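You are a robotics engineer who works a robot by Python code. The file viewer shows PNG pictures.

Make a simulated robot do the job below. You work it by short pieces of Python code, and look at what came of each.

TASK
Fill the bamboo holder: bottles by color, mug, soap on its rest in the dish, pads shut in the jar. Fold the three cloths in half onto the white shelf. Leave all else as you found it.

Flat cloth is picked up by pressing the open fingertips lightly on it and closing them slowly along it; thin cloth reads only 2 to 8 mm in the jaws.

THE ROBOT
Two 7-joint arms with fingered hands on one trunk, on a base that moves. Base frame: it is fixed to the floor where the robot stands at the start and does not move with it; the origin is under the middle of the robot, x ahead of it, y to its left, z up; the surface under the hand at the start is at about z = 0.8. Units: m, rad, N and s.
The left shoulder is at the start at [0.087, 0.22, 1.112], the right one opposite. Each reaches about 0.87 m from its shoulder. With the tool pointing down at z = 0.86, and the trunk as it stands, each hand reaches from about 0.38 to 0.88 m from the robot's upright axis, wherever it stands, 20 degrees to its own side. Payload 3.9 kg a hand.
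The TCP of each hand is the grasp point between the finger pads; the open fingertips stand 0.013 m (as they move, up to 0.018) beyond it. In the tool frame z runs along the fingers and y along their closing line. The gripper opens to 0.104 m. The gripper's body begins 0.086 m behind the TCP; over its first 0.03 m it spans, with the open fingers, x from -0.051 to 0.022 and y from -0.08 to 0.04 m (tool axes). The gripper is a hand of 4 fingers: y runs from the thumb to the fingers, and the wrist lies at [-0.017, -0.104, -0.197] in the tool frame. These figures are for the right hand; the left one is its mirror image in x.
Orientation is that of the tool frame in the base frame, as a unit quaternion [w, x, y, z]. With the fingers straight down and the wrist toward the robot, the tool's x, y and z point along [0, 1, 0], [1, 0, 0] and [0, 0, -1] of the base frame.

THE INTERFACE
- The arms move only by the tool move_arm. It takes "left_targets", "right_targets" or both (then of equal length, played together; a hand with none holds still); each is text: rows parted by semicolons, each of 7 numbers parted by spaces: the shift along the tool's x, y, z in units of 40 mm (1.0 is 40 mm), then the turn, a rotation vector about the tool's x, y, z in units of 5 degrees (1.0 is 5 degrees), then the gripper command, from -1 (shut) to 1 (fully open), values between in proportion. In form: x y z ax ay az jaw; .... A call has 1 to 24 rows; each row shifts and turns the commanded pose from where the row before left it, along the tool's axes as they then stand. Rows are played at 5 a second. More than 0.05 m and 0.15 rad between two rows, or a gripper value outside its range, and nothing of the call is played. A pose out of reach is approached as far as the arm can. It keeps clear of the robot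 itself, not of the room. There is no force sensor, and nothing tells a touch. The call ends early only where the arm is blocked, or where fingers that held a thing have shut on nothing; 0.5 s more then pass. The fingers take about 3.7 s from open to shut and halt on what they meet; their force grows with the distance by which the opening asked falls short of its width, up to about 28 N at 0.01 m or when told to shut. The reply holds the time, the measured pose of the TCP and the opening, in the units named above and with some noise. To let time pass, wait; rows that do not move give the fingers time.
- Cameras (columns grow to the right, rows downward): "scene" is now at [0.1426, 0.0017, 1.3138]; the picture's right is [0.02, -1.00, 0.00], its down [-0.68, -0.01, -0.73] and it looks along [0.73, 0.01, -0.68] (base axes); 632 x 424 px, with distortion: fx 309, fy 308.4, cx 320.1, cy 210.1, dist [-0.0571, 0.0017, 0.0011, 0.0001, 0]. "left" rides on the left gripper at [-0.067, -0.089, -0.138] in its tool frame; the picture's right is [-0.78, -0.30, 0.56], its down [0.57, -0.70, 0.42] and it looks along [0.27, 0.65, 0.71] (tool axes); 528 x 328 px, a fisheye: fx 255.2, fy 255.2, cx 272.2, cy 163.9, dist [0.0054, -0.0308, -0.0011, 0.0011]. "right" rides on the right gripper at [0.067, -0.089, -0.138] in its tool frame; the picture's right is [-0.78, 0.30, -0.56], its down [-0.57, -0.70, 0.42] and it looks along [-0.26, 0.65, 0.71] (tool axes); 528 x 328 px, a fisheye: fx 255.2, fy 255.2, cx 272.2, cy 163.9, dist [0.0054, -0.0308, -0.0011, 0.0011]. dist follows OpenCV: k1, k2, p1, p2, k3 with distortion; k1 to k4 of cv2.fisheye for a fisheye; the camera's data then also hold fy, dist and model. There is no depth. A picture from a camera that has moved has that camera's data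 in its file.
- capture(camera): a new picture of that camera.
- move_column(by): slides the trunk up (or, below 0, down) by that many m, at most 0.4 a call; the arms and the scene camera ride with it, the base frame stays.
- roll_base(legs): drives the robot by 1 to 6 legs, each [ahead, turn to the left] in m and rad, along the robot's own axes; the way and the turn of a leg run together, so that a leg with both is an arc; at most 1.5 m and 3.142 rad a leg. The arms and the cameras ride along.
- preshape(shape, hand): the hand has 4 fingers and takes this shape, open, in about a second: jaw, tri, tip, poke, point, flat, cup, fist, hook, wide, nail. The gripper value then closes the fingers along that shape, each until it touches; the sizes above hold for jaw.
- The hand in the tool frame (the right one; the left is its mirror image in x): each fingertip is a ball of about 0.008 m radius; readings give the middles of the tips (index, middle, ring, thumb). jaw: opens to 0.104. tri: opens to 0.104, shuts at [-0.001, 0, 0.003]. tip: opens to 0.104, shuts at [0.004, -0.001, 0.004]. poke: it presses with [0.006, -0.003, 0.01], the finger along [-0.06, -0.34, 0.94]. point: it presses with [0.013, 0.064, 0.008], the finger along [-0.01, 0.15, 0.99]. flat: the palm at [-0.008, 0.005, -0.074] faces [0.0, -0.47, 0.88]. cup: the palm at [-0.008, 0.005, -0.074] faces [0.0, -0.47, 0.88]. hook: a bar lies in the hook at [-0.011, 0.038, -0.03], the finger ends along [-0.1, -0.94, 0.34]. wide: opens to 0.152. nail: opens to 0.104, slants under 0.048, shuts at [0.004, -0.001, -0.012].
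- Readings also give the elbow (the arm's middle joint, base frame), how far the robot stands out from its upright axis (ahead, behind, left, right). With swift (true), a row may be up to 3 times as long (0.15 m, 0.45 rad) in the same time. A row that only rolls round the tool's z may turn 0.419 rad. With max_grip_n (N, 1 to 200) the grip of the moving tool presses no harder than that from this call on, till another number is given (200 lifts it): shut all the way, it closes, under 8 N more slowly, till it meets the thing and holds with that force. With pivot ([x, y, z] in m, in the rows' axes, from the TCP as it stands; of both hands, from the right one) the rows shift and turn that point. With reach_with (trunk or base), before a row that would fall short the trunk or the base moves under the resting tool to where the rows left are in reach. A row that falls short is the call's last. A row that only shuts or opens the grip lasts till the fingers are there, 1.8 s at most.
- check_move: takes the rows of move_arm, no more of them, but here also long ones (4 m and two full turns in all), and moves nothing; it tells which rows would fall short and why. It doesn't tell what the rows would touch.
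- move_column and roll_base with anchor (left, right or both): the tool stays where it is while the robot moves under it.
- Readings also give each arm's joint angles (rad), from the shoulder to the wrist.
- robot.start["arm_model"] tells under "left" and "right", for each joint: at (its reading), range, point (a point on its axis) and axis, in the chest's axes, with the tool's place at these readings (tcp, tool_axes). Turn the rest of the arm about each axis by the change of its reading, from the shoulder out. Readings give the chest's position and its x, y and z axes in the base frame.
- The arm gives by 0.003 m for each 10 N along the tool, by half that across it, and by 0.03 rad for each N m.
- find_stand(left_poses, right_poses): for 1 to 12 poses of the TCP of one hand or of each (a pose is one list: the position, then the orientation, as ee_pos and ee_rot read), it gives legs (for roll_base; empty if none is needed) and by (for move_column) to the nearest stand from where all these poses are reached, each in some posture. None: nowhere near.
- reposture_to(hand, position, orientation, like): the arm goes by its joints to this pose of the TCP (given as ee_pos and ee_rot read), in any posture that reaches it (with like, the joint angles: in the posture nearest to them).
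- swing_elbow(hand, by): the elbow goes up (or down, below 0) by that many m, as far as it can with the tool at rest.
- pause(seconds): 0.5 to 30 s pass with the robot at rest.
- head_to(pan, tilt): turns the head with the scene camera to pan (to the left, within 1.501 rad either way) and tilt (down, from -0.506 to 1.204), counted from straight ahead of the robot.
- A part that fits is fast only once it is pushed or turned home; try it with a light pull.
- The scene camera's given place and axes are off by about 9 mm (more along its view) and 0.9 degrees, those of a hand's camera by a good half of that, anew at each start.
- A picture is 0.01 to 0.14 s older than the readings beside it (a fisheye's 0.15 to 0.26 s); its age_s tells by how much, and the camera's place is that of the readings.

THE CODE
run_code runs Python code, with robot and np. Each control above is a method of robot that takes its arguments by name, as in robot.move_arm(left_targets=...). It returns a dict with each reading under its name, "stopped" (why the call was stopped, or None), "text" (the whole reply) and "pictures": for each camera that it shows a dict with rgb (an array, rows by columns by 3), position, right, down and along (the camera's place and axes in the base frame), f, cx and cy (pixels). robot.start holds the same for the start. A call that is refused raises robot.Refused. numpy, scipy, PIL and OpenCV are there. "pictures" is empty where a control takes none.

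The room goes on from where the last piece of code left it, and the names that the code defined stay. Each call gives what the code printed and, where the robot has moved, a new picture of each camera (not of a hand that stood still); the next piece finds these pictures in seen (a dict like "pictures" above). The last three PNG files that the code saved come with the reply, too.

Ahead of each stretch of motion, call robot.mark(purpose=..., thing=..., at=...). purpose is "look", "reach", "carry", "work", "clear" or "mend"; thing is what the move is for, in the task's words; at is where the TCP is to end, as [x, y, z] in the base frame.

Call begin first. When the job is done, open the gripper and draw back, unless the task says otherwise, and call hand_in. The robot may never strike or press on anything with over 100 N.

Request:
begin()

```text
The code runs in /workdir/runs/start0.
t: 0.0
left_ee_pos: [0.5831, 0.1614, 0.9937]
left_ee_rot: [-0.002, 0.708, 0.706, -0.003]
left_gripper_width: 0.1036
left_shape: jaw
left_fingertips: [[-0.0122, 0.0592, 0.0032], [0.0102, 0.0599, 0.0047], [0.0352, 0.0603, 0.0003], [0.0003, -0.0599, 0.001]]
left_joint angles: [0.935, 1.08, -0.677, 2.131, 0.944, -1.567, 1.065]
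left_elbow: [0.276, 0.4349, 1.0619]
right_ee_pos: [0.5204, -0.2627, 0.968]
right_ee_rot: [-0.001, 0.706, 0.708, -0.004]
right_gripper_width: 0.1036
right_shape: jaw
right_fingertips: [[0.0124, 0.0589, 0.0028], [-0.0115, 0.0605, 0.0044], [-0.0352, 0.0589, -0.0001], [0.0006, -0.0598, 0.0013]]
right_joint angles: [0.506, 1.449, -0.213, 2.012, -1.897, 1.326, -2.515]
right_elbow: [0.166, -0.5, 1.094]
trunk travel left (down, up): [-0.557, 0.383]
robot x, y, heading: [0.0022, 0.0003, 0.0]
stands out: [0.66, 0.24, 0.51, 0.57]
chest position: [0.0002, -0.0003, 1.104]
chest axes: [[1.0, 0.0, -0.0002], [0.0, 1.0, 0.0], [0.0002, 0.0, 1.0]]
head pan, tilt: [0.021, 0.747]
at 0 s; pictures: scene, right, left
```

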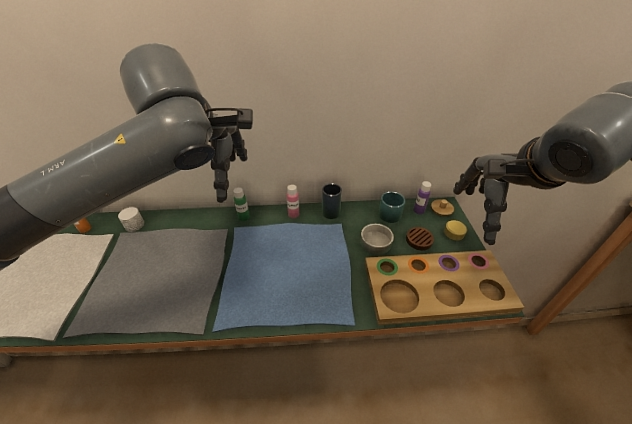

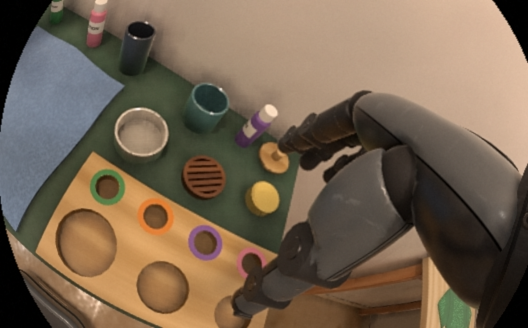

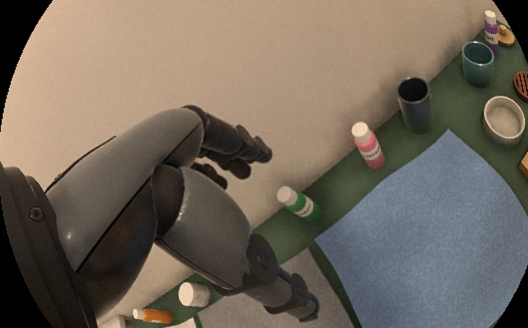

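```python
import cv2, json
from PIL import Image
print(robot.start.keys())
for k,v in robot.start['pictures'].items():
    print(k,{a:(b if a!='rgb' else b.shape) for a,b in v.items()})
print(robot.start['arm_model'])
def save(p,name,box=None,s=2):
    im=p['rgb'] if isinstance(p,dict) else p
    if box: im=im[box[1]:box[3],box[0]:box[2]]
    im=cv2.resize(np.ascontiguousarray(im),None,fx=s,fy=s,interpolation=cv2.INTER_CUBIC)
    Image.fromarray(im).save(name)
P0=robot.start['pictures']
save(P0['scene'],'a.png',(330,160,560,340),5)
save(P0['scene'],'b.png',(0,160,380,370),3)
save(P0['right'],'c.png',None,3)
```

```text
dict_keys(['stopped', 'text', 't', 'left_ee_pos', 'left_ee_rot', 'left_gripper_width', 'left_shape', 'left_fingertips', 'left_joint angles', 'left_elbow', 'right_ee_pos', 'right_ee_rot', 'right_gripper_width', 'right_shape', 'right_fingertips', 'right_joint angles', 'right_elbow', 'trunk travel left (down, up)', 'robot x, y, heading', 'stands out', 'chest position', 'chest axes', 'head pan, tilt', 'pictures', 'arm_model'])
scene {'position': array([0.1426, 0.0017, 1.3138]), 'right': array([ 0.0203, -0.9998,  0.    ]), 'down': array([-0.6796, -0.0138, -0.7334]), 'along': array([ 0.7333,  0.0149, -0.6798]), 'f': 309.0, 'cx': 320.1, 'cy': 210.1, 'fy': 308.4, 'dist': array([-0.0571,  0.0017,  0.0011,  0.0001,  0.    ]), 'model': 'radial', 'age_s': 0.042, 'rgb': (424, 632, 3)}
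right {'position': array([ 0.4322, -0.1966,  1.1057]), 'right': array([ 0.3012, -0.772 ,  0.5597]), 'down': array([-0.7023, -0.5766, -0.4174]), 'along': array([ 0.645 , -0.2673, -0.7159]), 'f': 255.2, 'cx': 272.2, 'cy': 163.9, 'fy': 255.2, 'dist': array([ 0.0054, -0.0308, -0.0011,  0.0011]), 'model': 'fisheye', 'age_s': 0.223, 'rgb': (328, 528, 3)}
left {'position': array([0.4939, 0.0951, 1.1322]), 'right': array([-0.3023, -0.7754, -0.5544]), 'down': array([-0.7016,  0.5747, -0.4213]), 'along': array([ 0.6453,  0.2616, -0.7178]), 'f': 255.2, 'cx': 272.2, 'cy': 163.9, 'fy': 255.2, 'dist': array([ 0.0054, -0.0308, -0.0011,  0.0011]), 'model': 'fisheye', 'age_s': 0.197, 'rgb': (328, 528, 3)}
{'left': {'at': [0.93497, 1.08106, -0.67666, 2.13035, 0.94405, -1.56765, 1.06413], 'range': [[-1.15192, 2.96706], [-0.40143, 2.56563], [-2.56563, 2.56563], [0.03491, 2.51327], [-2.86234, 2.86234], [-2.00713, 2.00713], [-3.00197, 3.00197]], 'point': [[0.0698, 0.1536, 0.0001], [0.0863, 0.2206, 0.008], [0.1359, 0.2898, -0.0089], [0.2759, 0.4353, -0.0418], [0.3458, 0.3516, -0.0119], [0.4794, 0.1787, 0.087], [0.5122, 0.1786, 0.0428]], 'axis': [[0.0001, -0.9554, -0.2955], [0.5937, -0.2377, 0.7687], [-0.5714, -0.7972, 0.1948], [0.0699, -0.2837, -0.9564], [-0.3897, 0.8748, -0.288], [-0.7028, -0.4845, -0.5209], [-0.5964, 0.0021, 0.8027]], 'slides': [False, False, False, False, False, False, False], 'tcp': [0.5824, 0.1614, -0.1103], 'tool_axes': [[0.0019, 1.0, -0.0012], [1.0, -0.0019, -0.0067], [-0.0067, -0.0012, -1.0]]}, 'right': {'at': [0.50562, 1.44897, -0.21276, 2.01219, -1.8977, 1.32628, -2.51502], 'range': [[-1.15192, 2.96706], [-0.40143, 2.56563], [-2.56563, 2.56563], [0.03491, 2.51327], [-2.86234, 2.86234], [-2.00713, 2.00713], [-3.00197, 3.00197]], 'point': [[0.0698, -0.1535, 0.0001], [0.0798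, -0.2222, 0.0025], [0.097, -0.307, -0.0037], [0.1654, -0.4998, -0.0105], [0.2671, -0.4613, 0.0206], [0.417, -0.2787, 0.0617], [0.4498, -0.2788, 0.0175]], 'axis': [[-0.0001, -0.9553, 0.2956], [-0.8748, -0.1432, -0.4629], [0.1983, -0.9775, -0.0724], [-0.2474, -0.1214, 0.9613], [0.7728, 0.5737, 0.2714], [-0.4741, 0.8061, -0.3542], [0.5965, -0.0018, -0.8026]], 'slides': [False, False, False, False, False, False, False], 'tcp': [0.52, -0.2625, -0.1357], 'tool_axes': [[-0.0043, 1.0, -0.0055], [1.0, 0.0043, -0.0066], [-0.0066, -0.0055, -1.0]]}}
at 0 s; pictures: a.png, b.png, c.png
```

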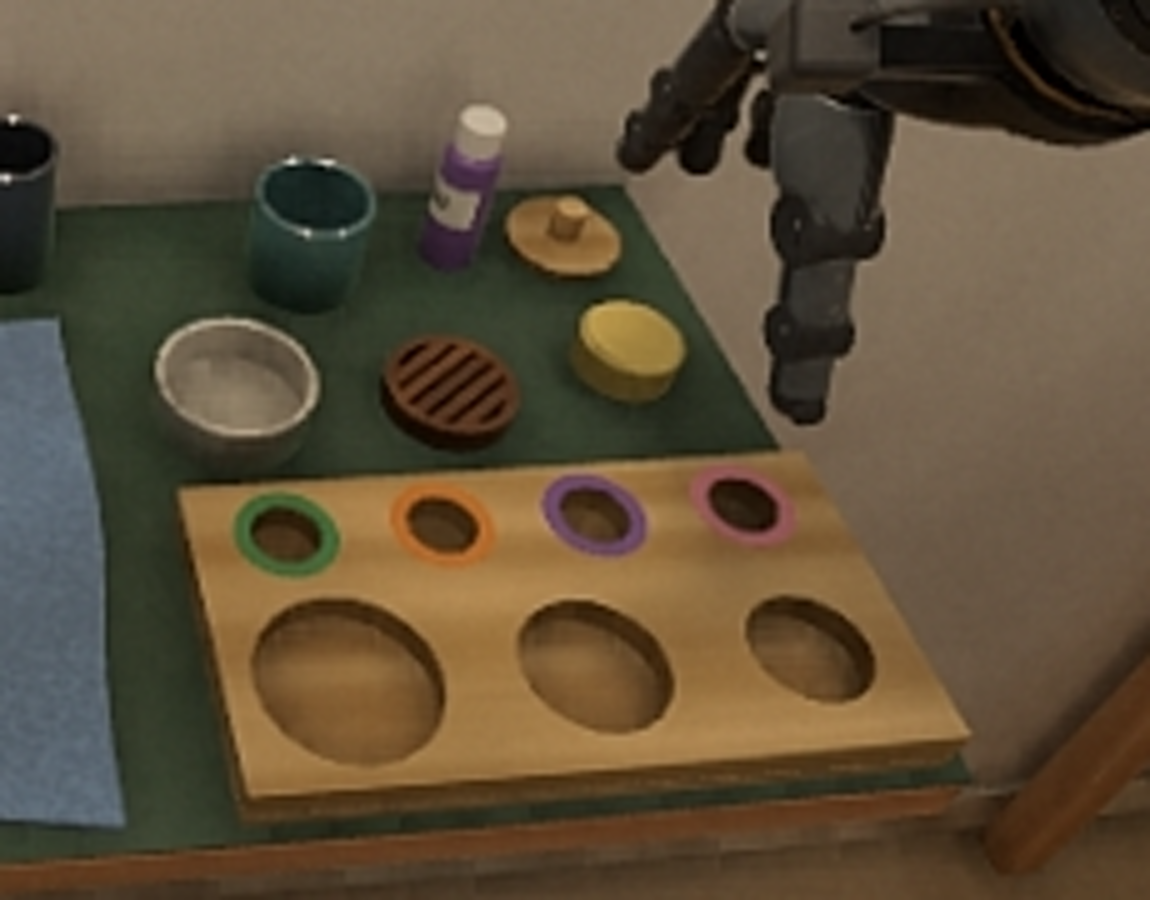

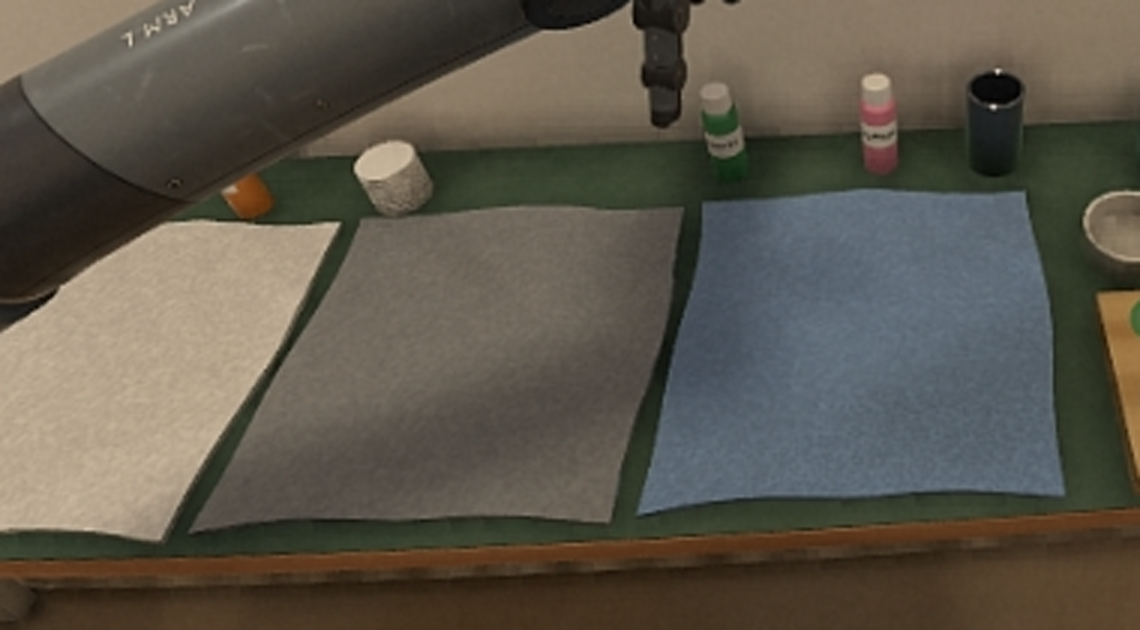

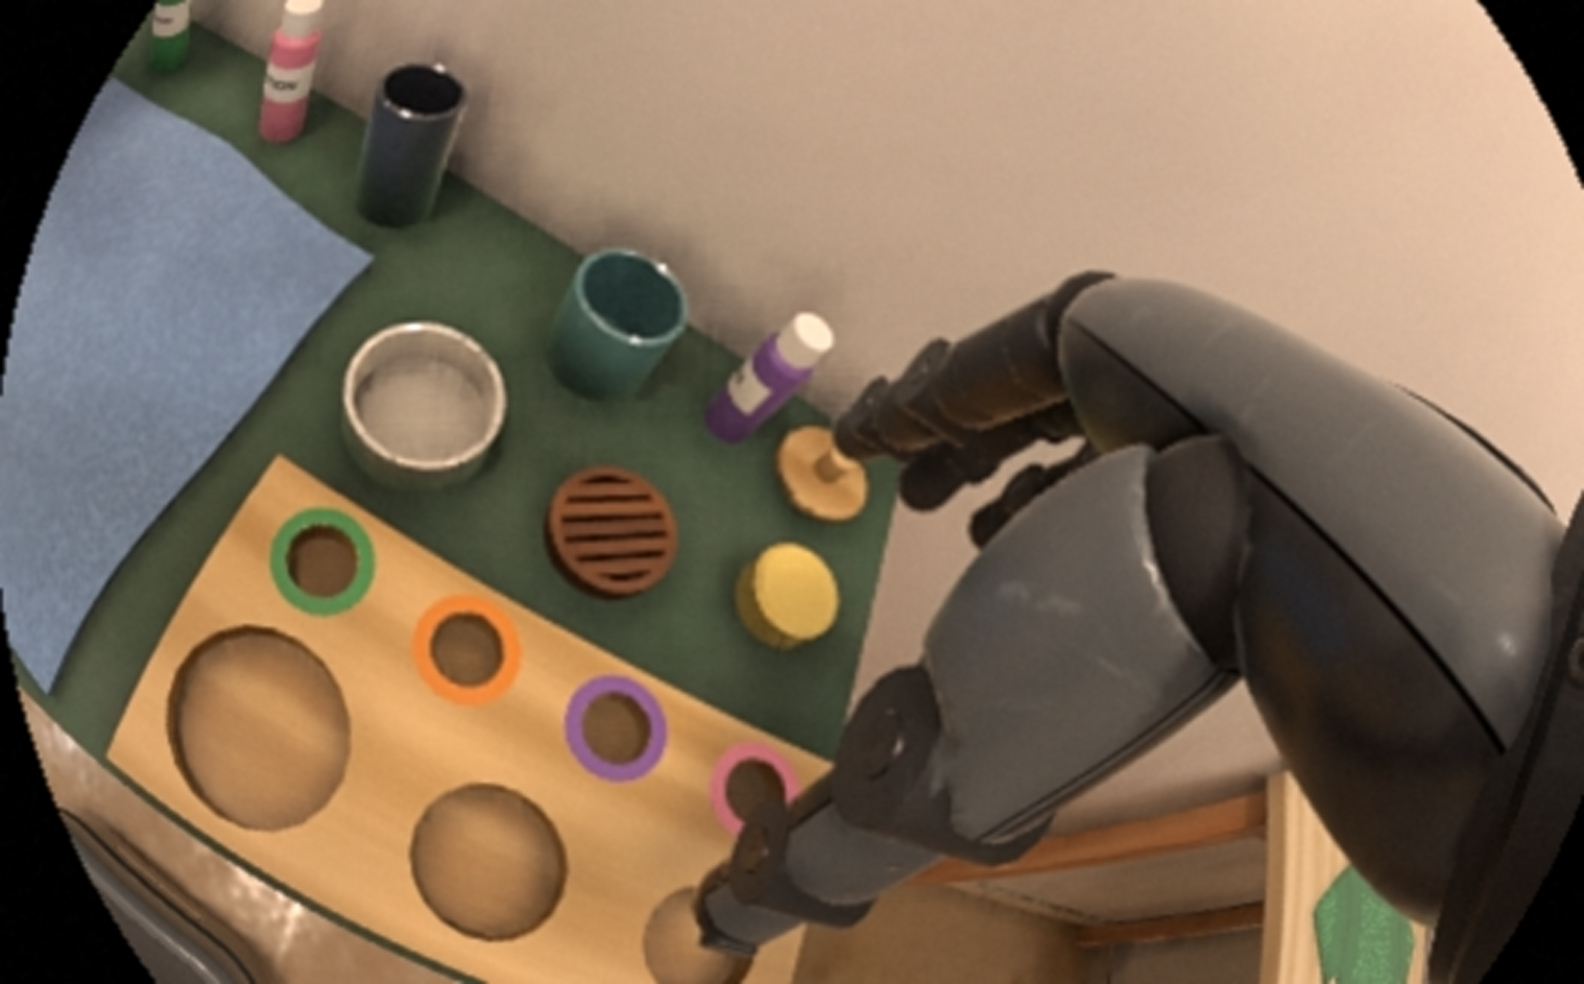

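```python
robot.mark(purpose="look", thing="white shelf", at=[0.583,0.161,0.994])
r=robot.head_to(pan=0.85,tilt=0.6)
print(r['text'])
S1=r['pictures']['scene'] if 'scene' in r['pictures'] else robot.capture(camera='scene')['pictures']['scene']
save(S1,'a.png',None,2)
save(P0['left'],'b.png',None,3)
```

```text
t: 1.6
left_ee_pos: [0.5831, 0.1614, 0.9937]
left_ee_rot: [-0.002, 0.708, 0.706, -0.003]
left_gripper_width: 0.1036
left_shape: jaw
left_fingertips: [[-0.0122, 0.0592, 0.0032], [0.0102, 0.0599, 0.0047], [0.0352, 0.0603, 0.0003], [0.0003, -0.0599, 0.001]]
left_joint angles: [0.935, 1.08, -0.677, 2.131, 0.944, -1.567, 1.065]
left_elbow: [0.276, 0.4349, 1.0619]
right_ee_pos: [0.5204, -0.2627, 0.968]
right_ee_rot: [-0.001, 0.706, 0.708, -0.004]
right_gripper_width: 0.1036
right_shape: jaw
right_fingertips: [[0.0124, 0.0589, 0.0028], [-0.0115, 0.0605, 0.0044], [-0.0352, 0.0589, -0.0001], [0.0006, -0.0598, 0.0013]]
right_joint angles: [0.506, 1.449, -0.213, 2.012, -1.897, 1.326, -2.515]
right_elbow: [0.166, -0.5, 1.094]
trunk travel left (down, up): [-0.557, 0.383]
robot x, y, heading: [0.0022, 0.0003, 0.0]
stands out: [0.66, 0.24, 0.51, 0.57]
chest position: [0.0002, -0.0003, 1.104]
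chest axes: [[1.0, 0.0, -0.0002], [0.0, 1.0, 0.0], [0.0002, 0.0, 1.0]]
head pan, tilt: [0.848, 0.602]
at 2 s; pictures: scene, a.png, b.png
```

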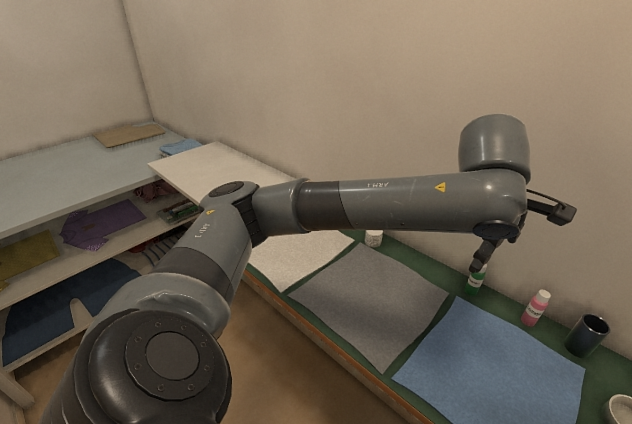

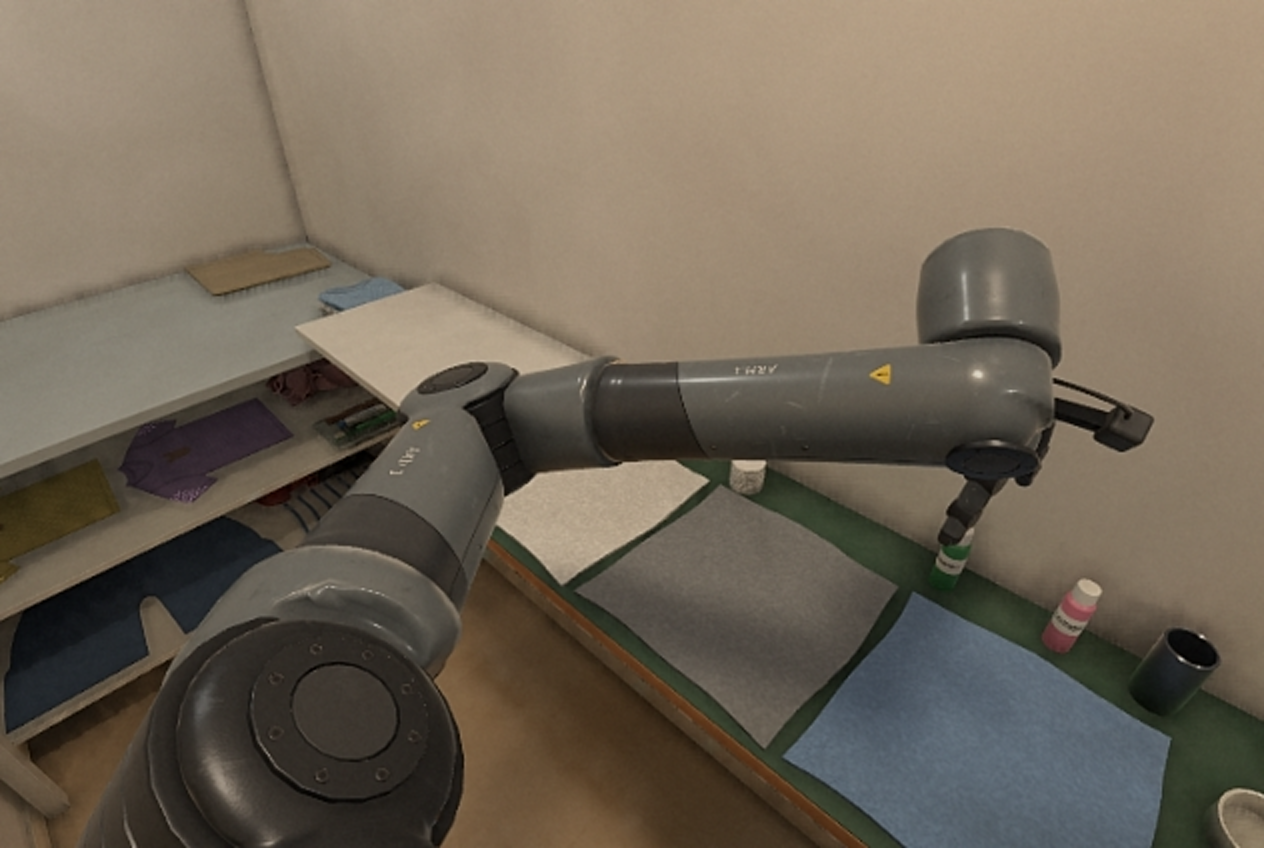

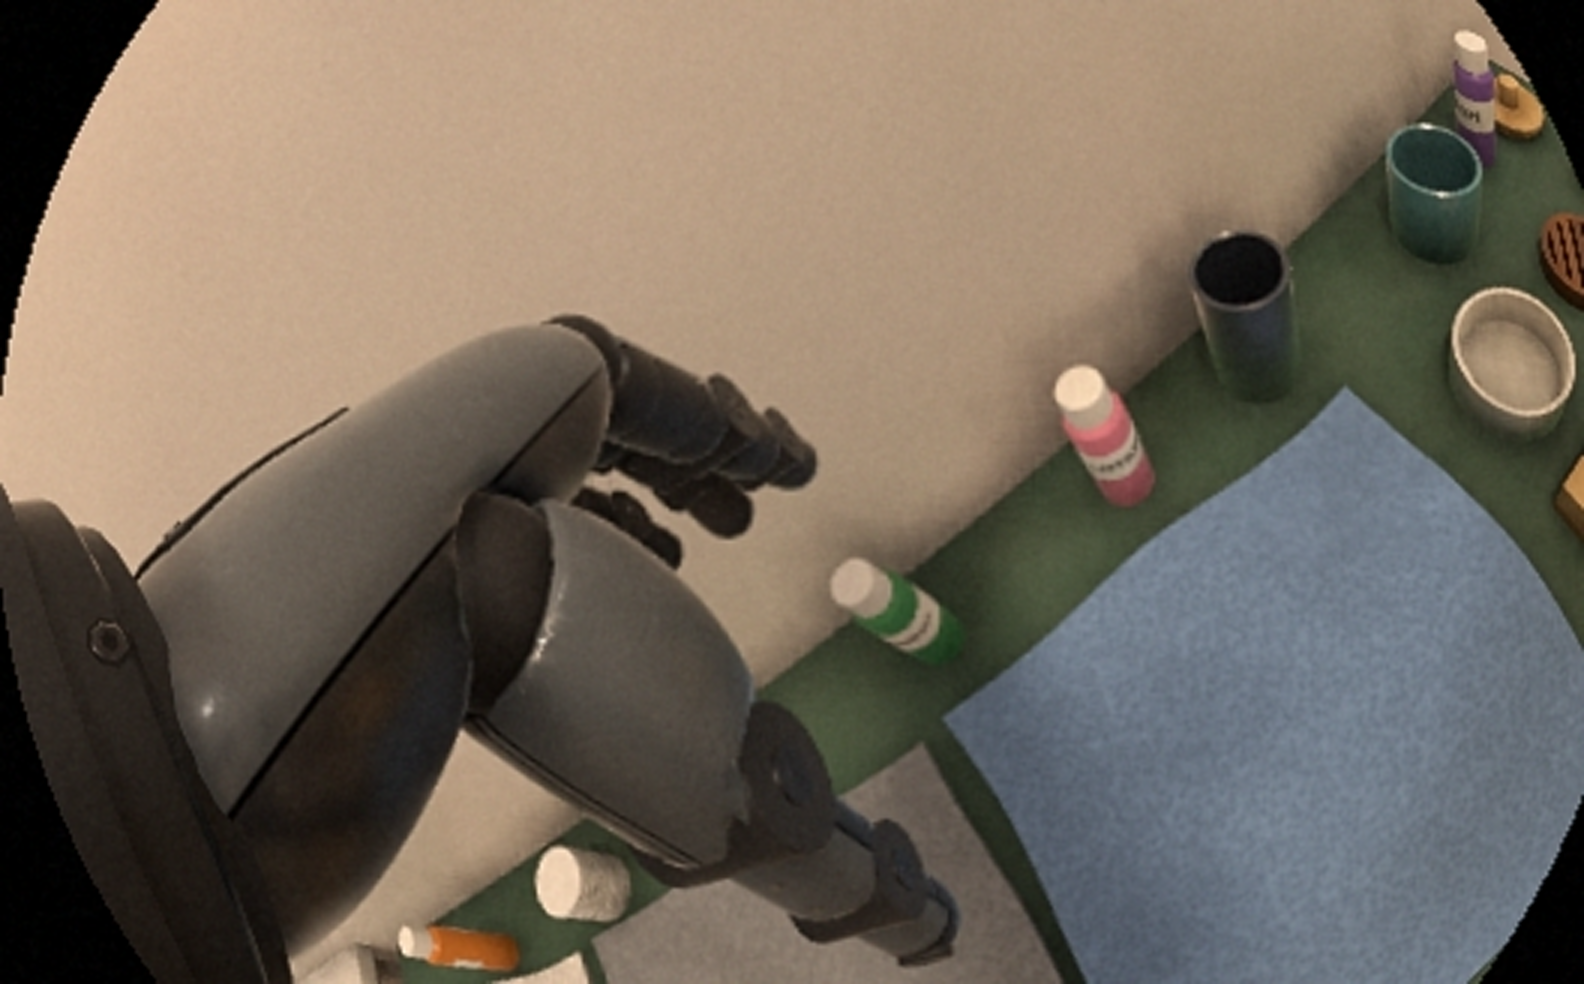

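```python
from scipy.spatial.transform import Rotation as Rot
from scipy.optimize import least_squares
np.set_printoptions(precision=4,suppress=True,linewidth=150)
def Kmat(p): return np.array([[p['f'],0,p['cx']],[0,p['fy'],p['cy']],[0,0,1.]])
def Rc(p): return np.array([p['right'],p['down'],p['along']],float).T
def ray(p,uv):
    uv=np.array(uv,float).reshape(-1,1,2)
    if p['model']=='fisheye':
        d=np.array(p['dist'],float)
        xy=(uv.reshape(-1,2)-[p['cx'],p['cy']])/[p['f'],p['fy']]
        td=np.linalg.norm(xy,axis=1); th=td.copy()
        for i in range(20):
            th=th-(th*(1+d[0]*th**2+d[1]*th**4+d[2]*th**6+d[3]*th**8)-td)/(1+3*d[0]*th**2+5*d[1]*th**4+7*d[2]*th**6+9*d[3]*th**8)
        v=np.c_[xy/np.maximum(td,1e-9)[:,None]*np.sin(th)[:,None],np.cos(th)]
    else:
        xy=cv2.undistortPoints(uv,Kmat(p),np.array(p['dist'],float)).reshape(-1,2)
        v=np.c_[xy,np.ones(len(xy))]; v/=np.linalg.norm(v,axis=1)[:,None]
    w=v@Rc(p).T
    return w[0] if len(w)==1 else w
def proj(p,X):
    X=np.array(X,float).reshape(-1,3)
    c=(X-p['position'])@Rc(p)
    d=np.array(p['dist'],float)
    if p['model']=='fisheye':
        r=np.linalg.norm(c[:,:2],axis=1); th=np.arctan2(r,c[:,2])
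        td=th*(1+d[0]*th**2+d[1]*th**4+d[2]*th**6+d[3]*th**8)
        xy=c[:,:2]/np.maximum(r,1e-9)[:,None]*td[:,None]
    else:
        x=c[:,0]/c[:,2];y=c[:,1]/c[:,2];r2=x*x+y*y
        k=1+d[0]*r2+d[1]*r2*r2+d[4]*r2**3
        xy=np.c_[x*k+2*d[2]*x*y+d[3]*(r2+2*x*x),y*k+d[2]*(r2+2*y*y)+2*d[3]*x*y]
    o=xy*[p['f'],p['fy']]+[p['cx'],p['cy']]
    return o[0] if len(o)==1 else o
def onz(p,uv,z):
    v=ray(p,uv); o=p['position']
    if v.ndim==1: return o+v*(z-o[2])/v[2]
    return o+v*((z-o[2])/v[:,2])[:,None]
def tri(obs):
    A=np.zeros((3,3));b=np.zeros(3)
    for p,uv in obs:
        v=ray(p,uv);M=np.eye(3)-np.outer(v,v);A+=M;b+=M@p['position']
    X=np.linalg.solve(A,b)
    return X,[np.round(proj(p,X)-uv,1) for p,uv in obs]
def U(xy,box=(0,0),s=1): return (np.array(xy,float)+0.5)/s-0.5+np.array(box[:2])
sc,rc,lc=P0['scene'],P0['right'],P0['left']
A=lambda x,y:U((x,y),(330,160),5)
B=lambda x,y:U((x,y),(0,160),3)
C=lambda x,y:U((x,y),(0,0),3)
D=lambda x,y:U((x,y),(0,0),2)
pts={
'purple top':[(sc,A(482,122)),(rc,C(811,333)),(lc,C(1470,42))],
'pink top':[(sc,B(876,82)),(lc,C(1081,387)),(S1,D(1088,587))],
'green top':[(sc,B(714,92)),(lc,C(853,582))],
'jar rim':[(sc,A(314,196)),(rc,C(630,295)),(lc,C(1434,160))],
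'mug rim':[(sc,B(996,88)),(rc,C(422,90)),(lc,C(1241,269)),(S1,D(1191,650))],
'dish rim':[(sc,A(237,376)),(rc,C(424,396)),(lc,C(1512,353))],
'rest top':[(sc,A(452,381)),(rc,C(613,529))],
'soap top':[(sc,A(632,336)),(rc,C(795,591))],
'lid knob':[(sc,A(571,208)),(lc,C(1508,82))],
'h green':[(sc,A(286,534)),(rc,C(322,561))],
'h orange':[(sc,A(442,523)),(rc,C(466,650))],
'h purple':[(sc,A(594,515)),(rc,C(616,728))],
'h pink':[(sc,A(742,505)),(rc,C(755,791))],
'h big':[(sc,A(348,680)),(rc,C(259,727))],
'h mid':[(sc,A(596,665)),(rc,C(489,861))],
'holder FL':[(sc,A(180,491)),(rc,C(279,456))],
'holder NL':[(sc,A(249,797)),(rc,C(107,755))],
'blue FR':[(sc,B(1024,192)),(rc,C(374,259)),(lc,C(1346,387)),(S1,D(1170,738))],
'blue FL':[(sc,B(703,202)),(lc,C(944,718)),(S1,D(913,592))],
'blue NR':[(sc,B(1064,494)),(rc,C(50,694))],
'grey FR':[(sc,B(683,208)),(lc,C(923,743)),(S1,D(897,585))],
'grey FL':[(sc,B(360,219)),(lc,C(592,941)),(S1,D(720,487))],
'pads top':[(sc,B(385,160)),(lc,C(562,882))],
}
for k,o in pts.items(): print(k,*tri(o))
```

```text
purple top [ 0.6996 -0.2367  0.8864] [array([ 4.1, -1. ]), array([-6.1, -0.8]), array([-1.6, -0.5])]
pink top [0.6686 0.0727 0.893 ] [array([0.8, 0.3]), array([-2.5,  4.8]), array([ 3.2, -0.3])]
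green top [0.6667 0.1909 0.8833] [array([1.6, 0.3]), array([-2.6,  1.4])]
jar rim [ 0.6836 -0.162   0.8526] [array([ 3.7, -0.5]), array([-4.9, -0.3]), array([-2.5, -0.6])]
mug rim [ 0.6891 -0.0188  0.8721] [array([2.4, 0.4]), array([-4.4,  1.7]), array([-4.6,  1.6]), array([ 4. , -0.8])]
dish rim [ 0.5954 -0.1187  0.8227] [array([3.2, 0.4]), array([-4. , -0.8]), array([-2.5, -1. ])]
rest top [ 0.6292 -0.2245  0.7808] [array([1.3, 1.4]), array([-0.3, -3.1])]
soap top [ 0.6647 -0.3248  0.7765] [array([2.6, 1.3]), array([-1.7, -3.7])]
lid knob [ 0.6915 -0.2787  0.8414] [array([ 0.3, -0.7]), array([0.2, 1. ])]
h green [ 0.5217 -0.128   0.8057] [array([1.3, 1.5]), array([-0.3, -3.3])]
h orange [ 0.5287 -0.195   0.8042] [array([2.2, 1.7]), array([-1.2, -4.4])]
h purple [ 0.536  -0.2629  0.802 ] [array([3.3, 1.4]), array([-2.8, -4.8])]
h pink [ 0.5388 -0.3265  0.8091] [array([4.5, 0.4]), array([-4.9, -4.4])]
h big [ 0.4525 -0.1431  0.8082] [array([2.3, 1.8]), array([-1.4, -4.6])]
h mid [ 0.4587 -0.2394  0.8115] [array([3.6, 1.3]), array([-3.4, -5. ])]
holder FL [ 0.5441 -0.0856  0.8058] [array([0.6, 1. ]), array([ 0.1, -1.9])]
holder NL [ 0.4018 -0.0989  0.8151] [array([2.2, 1.8]), array([-1.2, -4.3])]
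blue FR [ 0.6492 -0.0427  0.8012] [array([2.6, 0.3]), array([-4. ,  0.5]), array([-4.6,  0.9]), array([3.4, 0.7])]
blue FL [0.6262 0.2058 0.8047] [array([1.2, 1.4]), array([-3. ,  1.4]), array([ 1.3, -0.3])]
blue NR [ 0.3998 -0.0569  0.7974] [array([2.1, 2.1]), array([-0.9, -4.3])]
grey FR [0.6217 0.2215 0.8033] [array([0.7, 1.2]), array([-3.4,  1.1]), array([1.6, 0.5])]
grey FL [0.6004 0.4673 0.8051] [array([0.8, 1.8]), array([-0.1,  0.1]), array([ 0.4, -1.6])]
pads top [0.6328 0.4478 0.8395] [array([0.9, 1. ]), array([-1.5, -0.3])]
at 2 s; pictures: none, as the robot has not moved
```

```python
def Rq(q): return Rot.from_quat([q[1],q[2],q[3],q[0]]).as_matrix()
def qR(R):
    q=Rot.from_matrix(R).as_quat(); return [float(q[3]),float(q[0]),float(q[1]),float(q[2])]
st0=robot.start
def tips(st,h): return np.array(st[h+'_ee_pos'])+np.array(st[h+'_fingertips'])@Rq(st[h+'_ee_rot']).T
def view(p,box=None,s=3,pts=(),lines=(),gamma=1.0,grid=0):
    im=p['rgb']
    if box is None: box=(0,0,im.shape[1],im.shape[0])
    im=im[box[1]:box[3],box[0]:box[2]]
    if gamma!=1: im=(255*(im/255.)**gamma).astype(np.uint8)
    im=cv2.resize(np.ascontiguousarray(im),None,fx=s,fy=s,interpolation=cv2.INTER_CUBIC)
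    f=lambda uv:(np.array(uv)-box[:2]+0.5)*s-0.5
    for L in lines:
        col=(255,0,0)
        if isinstance(L,tuple): L,col=L
        q=f(proj(p,L)); cv2.polylines(im,[np.round(q*8).astype(np.int32)],False,col,1,cv2.LINE_AA,3)
    for X in pts:
        q=f(proj(p,X)); cv2.drawMarker(im,(int(round(q[0])),int(round(q[1]))),(255,0,0),cv2.MARKER_CROSS,9,1)
    return im
def ball(p,X,r):
    v=X-p['position'];v=v/np.linalg.norm(v);a=np.cross(v,[0.3,0.2,1]);a/=np.linalg.norm(a);b=np.cross(v,a)
    t=np.linspace(0,2*np.pi,33)[:,None];return X+r*(np.cos(t)*a+np.sin(t)*b)
def circ(c,r,n=49):
    t=np.linspace(0,2*np.pi,n);return np.array(c)+np.c_[r*np.cos(t),r*np.sin(t),0*t]
def out(name,*ims):
    H=max(i.shape[0] for i in ims)
    Image.fromarray(np.hstack([np.pad(i,((0,H-i.shape[0]),(0,4),(0,0))) for i in ims])).save(name)
tb=lambda p,st,h:[ball(p,X,0.008) for X in tips(st,h)]
out('a.png',view(sc,(195,130,275,220),7,lines=tb(sc,st0,'left'),gamma=.6),view(sc,(440,160,520,250),7,lines=tb(sc,st0,'right'),gamma=.6))
out('b.png',view(rc,(220,110,380,328),4,lines=tb(rc,st0,'right'),gamma=.6),view(lc,(180,110,340,328),4,lines=tb(lc,st0,'left'),gamma=.6))
out('c.png',view(S1,(450,210,540,290),7,lines=tb(S1,st0,'left'),gamma=.6))
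```

```text
at 2 s; pictures: a.png, b.png, c.png
```

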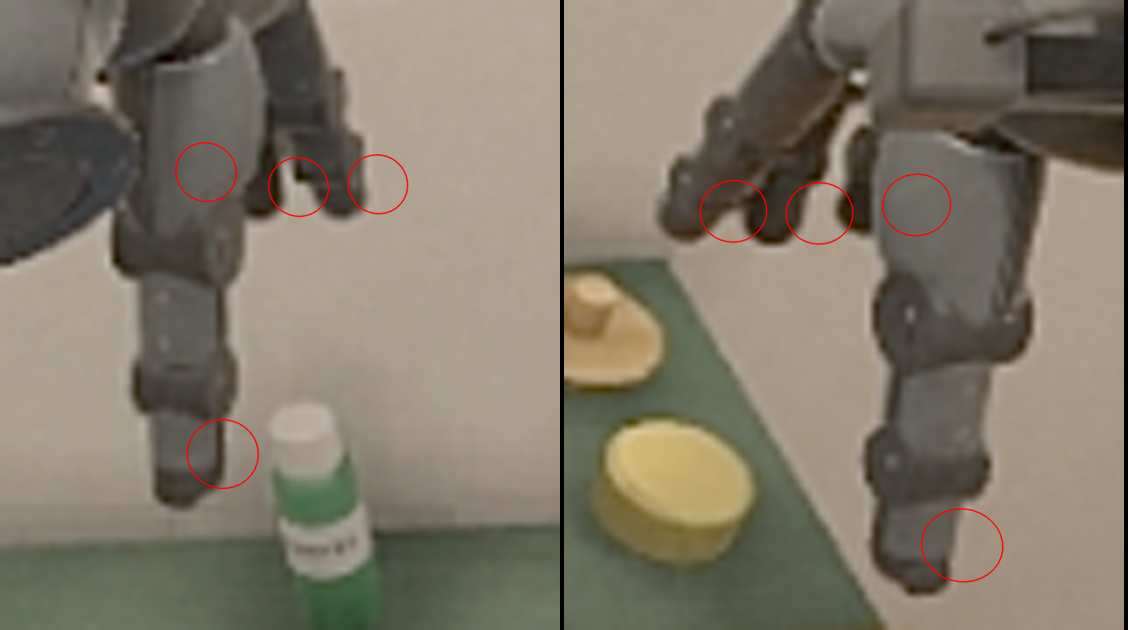

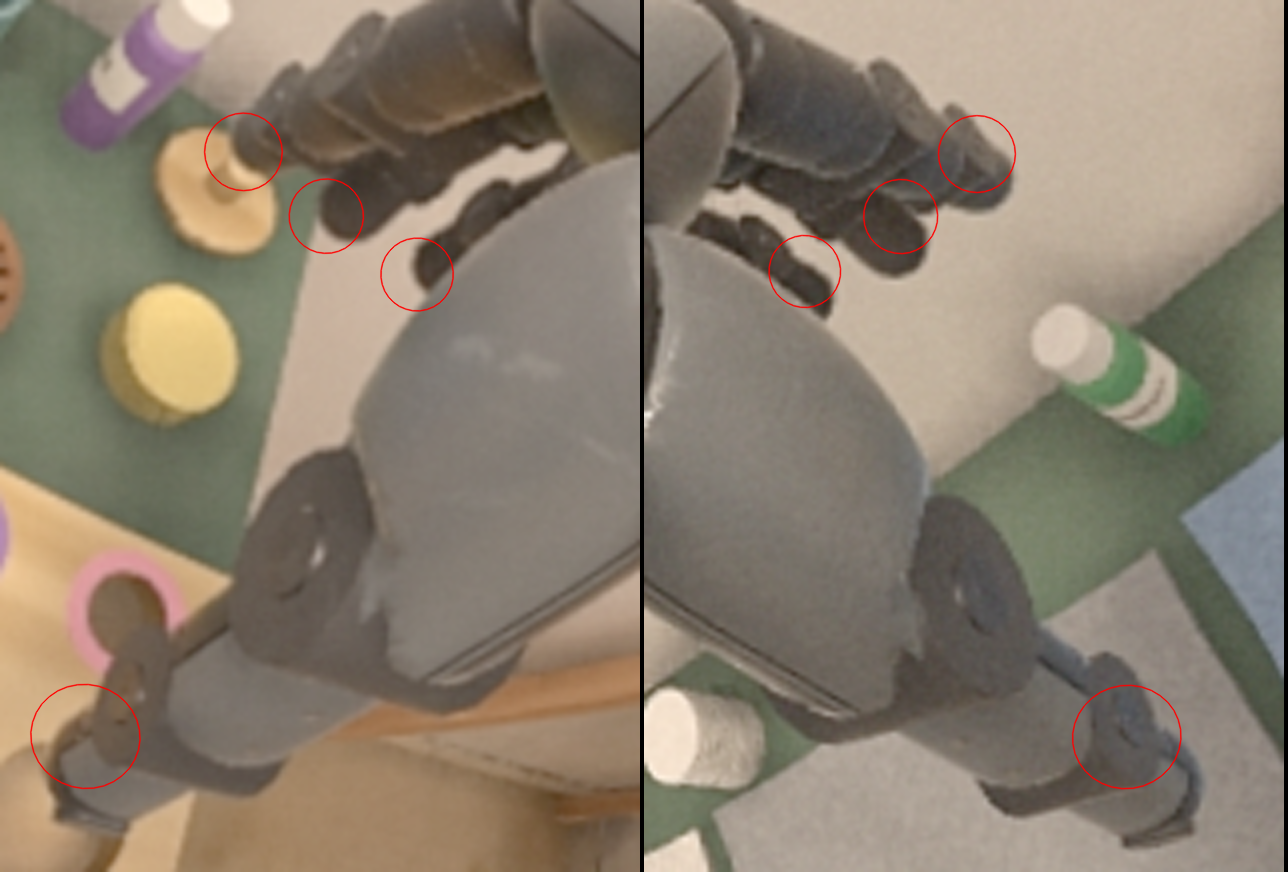

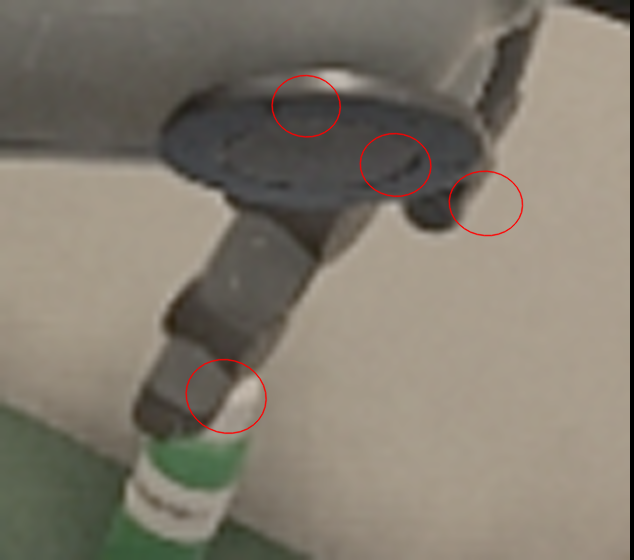

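```python
from scipy.ndimage import map_coordinates, gaussian_filter
PIC={}
def reg(name,p,cam): 
    q=dict(p); q['cam']=cam; q['name']=name; PIC[name]=q; return q
reg('s0',sc,'scene');reg('r0',rc,'right');reg('l0',lc,'left');reg('s1',S1,'scene')
CAL={'scene':np.zeros(6),'right':np.zeros(6),'left':np.zeros(6)}
DP={}
def cal(p,cam=None,c=None,dp=None):
    cam=cam or p['cam']; c=CAL[cam] if c is None else c
    R=Rc(p); U_,_,Vt=np.linalg.svd(R); R=U_@Vt
    q=dict(p); q['position']=p['position']+R@c[:3]; R2=R@Rot.from_rotvec(c[3:]).as_matrix()
    if dp is not None:
        q['position']=q['position']+dp[:3]; R2=Rot.from_rotvec(dp[3:]).as_matrix()@R2
    q['right'],q['down'],q['along']=R2.T; q['cam']=cam
    return q
G=lambda n:cal(PIC[n],dp=DP.get(n))
nm={id(sc):'s0',id(rc):'r0',id(lc):'l0',id(S1):'s1'}
POBS={k:[(nm[id(p)],uv) for p,uv in o] for k,o in pts.items() if k in ['purple top','pink top','green top','lid knob','holder FL','holder NL','blue FR','blue FL','blue NR','grey FR','grey FL','h green','h orange','h purple','h pink','jar rim','mug rim','dish rim','soap top','rest top','h big','h mid']}
PZ={'blue FR':0.803,'blue FL':0.803,'blue NR':0.803,'grey FR':0.803,'grey FL':0.803}
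tl,tr=tips(st0,'left'),tips(st0,'right')
# (pic, X, uv, sigma)
KOBS=[('s0',tl[0],U((340,188),(195,130),7),2),('s0',tl[1],U((260,190),(195,130),7),2),('s0',tl[3],U((186,470),(195,130),7),2.5),
('s0',tr[0],U((126,208),(440,160),7),2),('s0',tr[1],U((209,212),(440,160),7),2),('s0',tr[2],U((300,203),(440,160),7),2),('s0',tr[3],U((351,556),(440,160),7),2.5),
('s1',tl[0],U((440,198),(450,210),7),2.5),('s1',tl[3],U((178,403),(450,210),7),2.5),
('r0',tr[0],U((265,138),(220,110),4),1.5),('r0',tr[1],U((355,205),(220,110),4),1.5),('r0',tr[2],U((447,262),(220,110),4),2),('r0',tr[3],U((105,775),(220,110),4),3),
('l0',tl[0],U((334,177),(180,110),4),1.5),('l0',tl[1],U((249,240),(180,110),4),1.5),('l0',tl[2],U((159,292),(180,110),4),2),('l0',tl[3],U((504,792),(180,110),4),3)]
PT={}
SAMEZ=[['h green','h orange','h purple','h pink'],['h big','h mid','holder FL','holder NL'],['blue FR','blue FL','blue NR','grey FR','grey FL'],['purple top','pink top','green top']]
def BA(verbose=True):
    cams=list(CAL); pn=list(PIC); kn=list(POBS)
    for k in kn:
        if k not in PT: PT[k]=tri([(G(n),uv) for n,uv in POBS[k]])[0]
    x0=np.concatenate([CAL[c] for c in cams]+[DP.get(n,np.zeros(6)) for n in pn]+[PT[k] for k in kn])
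    byp={n:[(i,uv) for i,k in enumerate(kn) for m,uv in POBS[k] if m==n] for n in pn}
    def f(x):
        c={k:x[6*i:6*i+6] for i,k in enumerate(cams)}; o=18
        dp={n:x[o+6*i:o+6*i+6] for i,n in enumerate(pn)}; o+=6*len(pn)
        X=x[o:].reshape(-1,3); r=[]
        r+=[c['scene']/[.005,.005,.009,.01,.01,.01],c['right']/[.003,.003,.005,.006,.006,.006],c['left']/[.003,.003,.005,.006,.006,.006]]
        for n in pn:
            p=PIC[n]; s=p['cam']=='scene'
            r.append(dp[n]/([.0005]*3+[.001]*3 if s else [.002]*3+[.004]*3))
            q=cal(p,c=c[p['cam']],dp=dp[n])
            if byp[n]:
                r.append(((proj(q,X[[i for i,_ in byp[n]]])-np.array([u for _,u in byp[n]]))/0.6).ravel())
            ko=[k for k in KOBS if k[0]==n]
            if ko:
                q2=q if s else cal(p,c=c[p['cam']])
                r.append(((proj(q2,[k[1] for k in ko])-np.array([k[2] for k in ko]))/np.array([k[3] for k in ko])[:,None]).ravel())
        for g in SAMEZ:
            z=X[[kn.index(k) for k in g if k in kn],2]; r.append((z-z.mean())/0.0007)
        return np.concatenate(r)
    s=least_squares(f,x0,loss='soft_l1',f_scale=1.5,x_scale=0.01)
    x=s.x
    for i,k in enumerate(cams): CAL[k]=x[6*i:6*i+6]
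    for i,n in enumerate(pn): DP[n]=x[18+6*i:24+6*i]
    X=x[18+6*len(pn):].reshape(-1,3)
    for i,k in enumerate(kn): PT[k]=X[i]
    if verbose:
        print('cost',s.cost,CAL,DP)
        for k in kn: print(k,PT[k],[(n,np.round(proj(G(n),PT[k])-uv,1).tolist()) for n,uv in POBS[k]])
BA()
for k in KOBS: print(k[0],np.round(proj(G(k[0]) if k[0][0]=='s' else cal(PIC[k[0]]),k[1])-k[2],1))
```

```text
cost 17.890847397536255 {'scene': array([ 0.0024, -0.0002, -0.002 ,  0.0011,  0.0126,  0.0009]), 'right': array([-0.0036,  0.0011,  0.0094, -0.0028, -0.0033,  0.0032]), 'left': array([-0.0014, -0.0033,  0.0088,  0.0066,  0.0037,  0.0005])} {'s0': array([ 0.    , -0.    , -0.    , -0.0002,  0.    , -0.    ]), 'r0': array([ 0.0003,  0.0007,  0.0009,  0.0008, -0.0003, -0.0004]), 'l0': array([ 0.0002,  0.0004, -0.0007, -0.0017, -0.    , -0.0011]), 's1': array([-0.    , -0.    ,  0.    ,  0.0001,  0.0001, -0.    ])}
purple top [ 0.7066 -0.2436  0.8801] [('s0', [0.0, -0.2]), ('r0', [0.1, -0.1]), ('l0', [0.1, 0.2])]
pink top [0.6875 0.0655 0.8802] [('s0', [0.0, -0.0]), ('l0', [-0.4, 0.2]), ('s1', [0.3, 0.4])]
green top [0.6747 0.1856 0.8801] [('s0', [-0.0, -0.3]), ('l0', [0.1, 0.1])]
jar rim [ 0.689  -0.1674  0.8476] [('s0', [-0.1, 0.1]), ('r0', [0.1, -0.0]), ('l0', [0.1, 0.0])]
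mug rim [ 0.6934 -0.0252  0.8706] [('s0', [0.1, 0.2]), ('r0', [-0.0, 0.3]), ('l0', [0.1, -0.1]), ('s1', [-0.0, -0.7])]
dish rim [ 0.6002 -0.1233  0.8176] [('s0', [-0.5, 0.6]), ('r0', [0.2, -0.1]), ('l0', [0.2, -0.2])]
rest top [ 0.6053 -0.2223  0.8117] [('s0', [0.2, 0.2]), ('r0', [-0.0, -0.2])]
soap top [ 0.6274 -0.3078  0.8198] [('s0', [0.0, 0.0]), ('r0', [-0.0, -0.0])]
lid knob [ 0.7103 -0.302   0.8244] [('s0', [0.0, -0.0]), ('l0', [0.0, 0.0])]
h green [ 0.5168 -0.1338  0.8173] [('s0', [-0.0, 0.0]), ('r0', [0.0, -0.0])]
h orange [ 0.5221 -0.1977  0.8173] [('s0', [-0.0, 0.3]), ('r0', [0.1, -0.1])]
h purple [ 0.5279 -0.2618  0.8172] [('s0', [0.1, -0.1]), ('r0', [-0.1, 0.0])]
h pink [ 0.5338 -0.326   0.8172] [('s0', [0.1, -0.2]), ('r0', [-0.1, 0.1])]
h big [ 0.4519 -0.1482  0.8162] [('s0', [0.3, -0.4]), ('r0', [-0.2, 0.0])]
h mid [ 0.458  -0.2418  0.8164] [('s0', [-0.3, -0.1]), ('r0', [0.1, 0.1])]
holder FL [ 0.539  -0.0931  0.8164] [('s0', [-0.3, -0.1]), ('r0', [0.1, 0.2])]
holder NL [ 0.4041 -0.1043  0.8165] [('s0', [-0.3, 0.0]), ('r0', [0.2, 0.1])]
blue FR [ 0.6529 -0.0491  0.8005] [('s0', [0.2, -0.3]), ('r0', [-0.1, -0.1]), ('l0', [-0.1, -0.1]), ('s1', [-0.2, 0.2])]
blue FL [0.6356 0.1996 0.8006] [('s0', [0.1, 0.2]), ('l0', [-0.0, -0.1]), ('s1', [-0.2, -0.1])]
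blue NR [ 0.4019 -0.0636  0.8004] [('s0', [0.6, 0.1]), ('r0', [-0.3, -0.3])]
grey FR [0.6301 0.2147 0.8005] [('s0', [-0.3, -0.1]), ('l0', [-0.3, 0.0]), ('s1', [0.3, 0.8])]
grey FL [0.6117 0.4624 0.8006] [('s0', [0.2, 0.3]), ('l0', [0.4, -0.1]), ('s1', [-0.4, -1.0])]
s0 [ 0.2 -0.1]
s0 [0.3 0. ]
s0 [-0.2 -1.8]
s0 [-0.3  0.9]
s0 [0.  0.6]
s0 [0.7 0.7]
s0 [-0.5 -1.6]
s1 [-0.6  0.6]
s1 [ 0.  -1.3]
r0 [0.2 0.4]
r0 [-0.9  0.5]
r0 [-0.4  1.4]
r0 [ 0.7 -4. ]
l0 [-0.1 -0.8]
l0 [ 1.3 -0.3]
l0 [-1.1  0.8]
l0 [-2.4 -0.4]
at 2 s; pictures: none, as the robot has not moved
```

```python
def ortho(p,z,xr,yr,res=0.0005,gamma=1.0,grid=0.05):
    xs=np.arange(xr[1],xr[0],-res); ys=np.arange(yr[1],yr[0],-res)
    XX,YY=np.meshgrid(xs,ys,indexing='ij')
    P=np.c_[XX.ravel(),YY.ravel(),np.full(XX.size,z)]
    uv=proj(p,P).reshape(*XX.shape,2).astype(np.float32)
    bad=((P-p['position'])@p['along']<0.02).reshape(XX.shape); uv[bad]=-10
    im=p['rgb']
    if gamma!=1: im=(255*(im/255.)**gamma).astype(np.uint8)
    o=cv2.remap(np.ascontiguousarray(im),uv[...,0],uv[...,1],cv2.INTER_CUBIC)
    if grid:
        ov=o.copy()
        for x in np.arange(np.ceil(xr[0]/grid)*grid,xr[1],grid):
            r=int(round((xr[1]-x)/res)); cv2.line(ov,(0,r),(o.shape[1],r),(255,255,0),1); cv2.putText(o,'%.2f'%x,(2,r-2),0,0.4,(255,255,0),1);cv2.putText(ov,'%.2f'%x,(2,r-2),0,0.4,(255,255,0),1)
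        for y in np.arange(np.ceil(yr[0]/grid)*grid,yr[1],grid):
            c=int(round((yr[1]-y)/res)); cv2.line(ov,(c,0),(c,o.shape[0]),(255,255,0),1); cv2.putText(o,'%.2f'%y,(c+2,12),0,0.4,(255,255,0),1);cv2.putText(ov,'%.2f'%y,(c+2,12),0,0.4,(255,255,0),1)
        o=cv2.addWeighted(o,0.75,ov,0.25,0)
    return o
def edgepts(p,curve,w=2.0,sig=0.6,pol=0):
    uv=proj(p,curve); t=np.gradient(uv,axis=0); n=np.c_[t[:,1],-t[:,0]]; n/=np.linalg.norm(n,axis=1)[:,None]
    s=np.arange(-w-0.25,w+0.26,0.25)
    q=uv[:,None,:]+s[None,:,None]*n[:,None,:]
    im=gaussian_filter(p['rgb'].astype(float),(sig,sig,0))
    v=np.stack([map_coordinates(im[...,c],[q[...,1],q[...,0]],order=3,mode='nearest') for c in range(3)],-1)
    dv=v[:,2:]-v[:,:-2]
    g=np.linalg.norm(dv,axis=2) if pol==0 else pol*dv.sum(2)
    i=g.argmax(1); ok=(i>0)&(i<g.shape[1]-1)
    e=uv+s[1:-1][i][:,None]*n
    return e[ok],g.max(1)[ok]
def fitcirc(ps,c,r,free='xyr',w=2.0,it=3,arc=None,pol=0,pr=True):
    x=np.array([*c,r],float); idx=['xyzr'.index(a) for a in free]
    for k in range(it):
        cv=circ(x[:3],x[3],73)
        E=[]
        for j,p in enumerate(ps):
            cvj=cv
            if arc is not None:
                a0=np.arctan2(p['position'][1]-x[1],p['position'][0]-x[0])
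                t=a0+np.radians(np.linspace(arc[0],arc[1],50)); cvj=x[:3]+np.c_[x[3]*np.cos(t),x[3]*np.sin(t),0*t]
            E.append((p,edgepts(p,cvj,w if k==0 else min(w,1.5),pol=pol)[0]))
        def f(y):
            z=x.copy();z[idx]=y;rr=[]
            for p,e in E:
                Q=onz(p,e,z[2]); d=Q-z[:3]; d/=np.linalg.norm(d,axis=1)[:,None]
                Pn=z[:3]+d*z[3]; u=proj(p,Pn); tt=proj(p,Pn+1e-4*np.c_[-d[:,1],d[:,0],0*d[:,0]])-u; tt/=np.linalg.norm(tt,axis=1)[:,None]
                rr.append((e-u)[:,0]*tt[:,1]-(e-u)[:,1]*tt[:,0])
            return np.concatenate(rr)
        s=least_squares(f,x[idx],loss='cauchy',f_scale=0.4,x_scale=0.001); x[idx]=s.x
    if pr: print(x,'med res %.2f n %d'%(np.median(abs(s.fun)),len(s.fun)))
    return x
g0,gr,gl,g1=G('s0'),G('r0'),G('l0'),G('s1')
out('a.png',ortho(gr,0.8165,(0.36,0.76),(-0.42,0.0),0.0004))
out('b.png',ortho(g0,0.798,(0.3,0.8),(-0.45,0.8),0.0008,gamma=.7))
print('wall',onz(g0,A(622,186),0.798),onz(g0,A(60,209),0.798),onz(g0,B(300,157),0.798),onz(gl,C(915,570),0.798),onz(gl,C(1290,245),0.798),onz(gr,C(690,325),0.798))
```

```text
wall [ 0.7593 -0.3508  0.798 ] [ 0.7344 -0.0535  0.798 ] [0.6837 0.5531 0.798 ] [0.7159 0.181  0.798 ] [ 0.74   -0.0922  0.798 ] [ 0.7482 -0.1983  0.798 ]
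at 2 s; pictures: a.png, b.png
```

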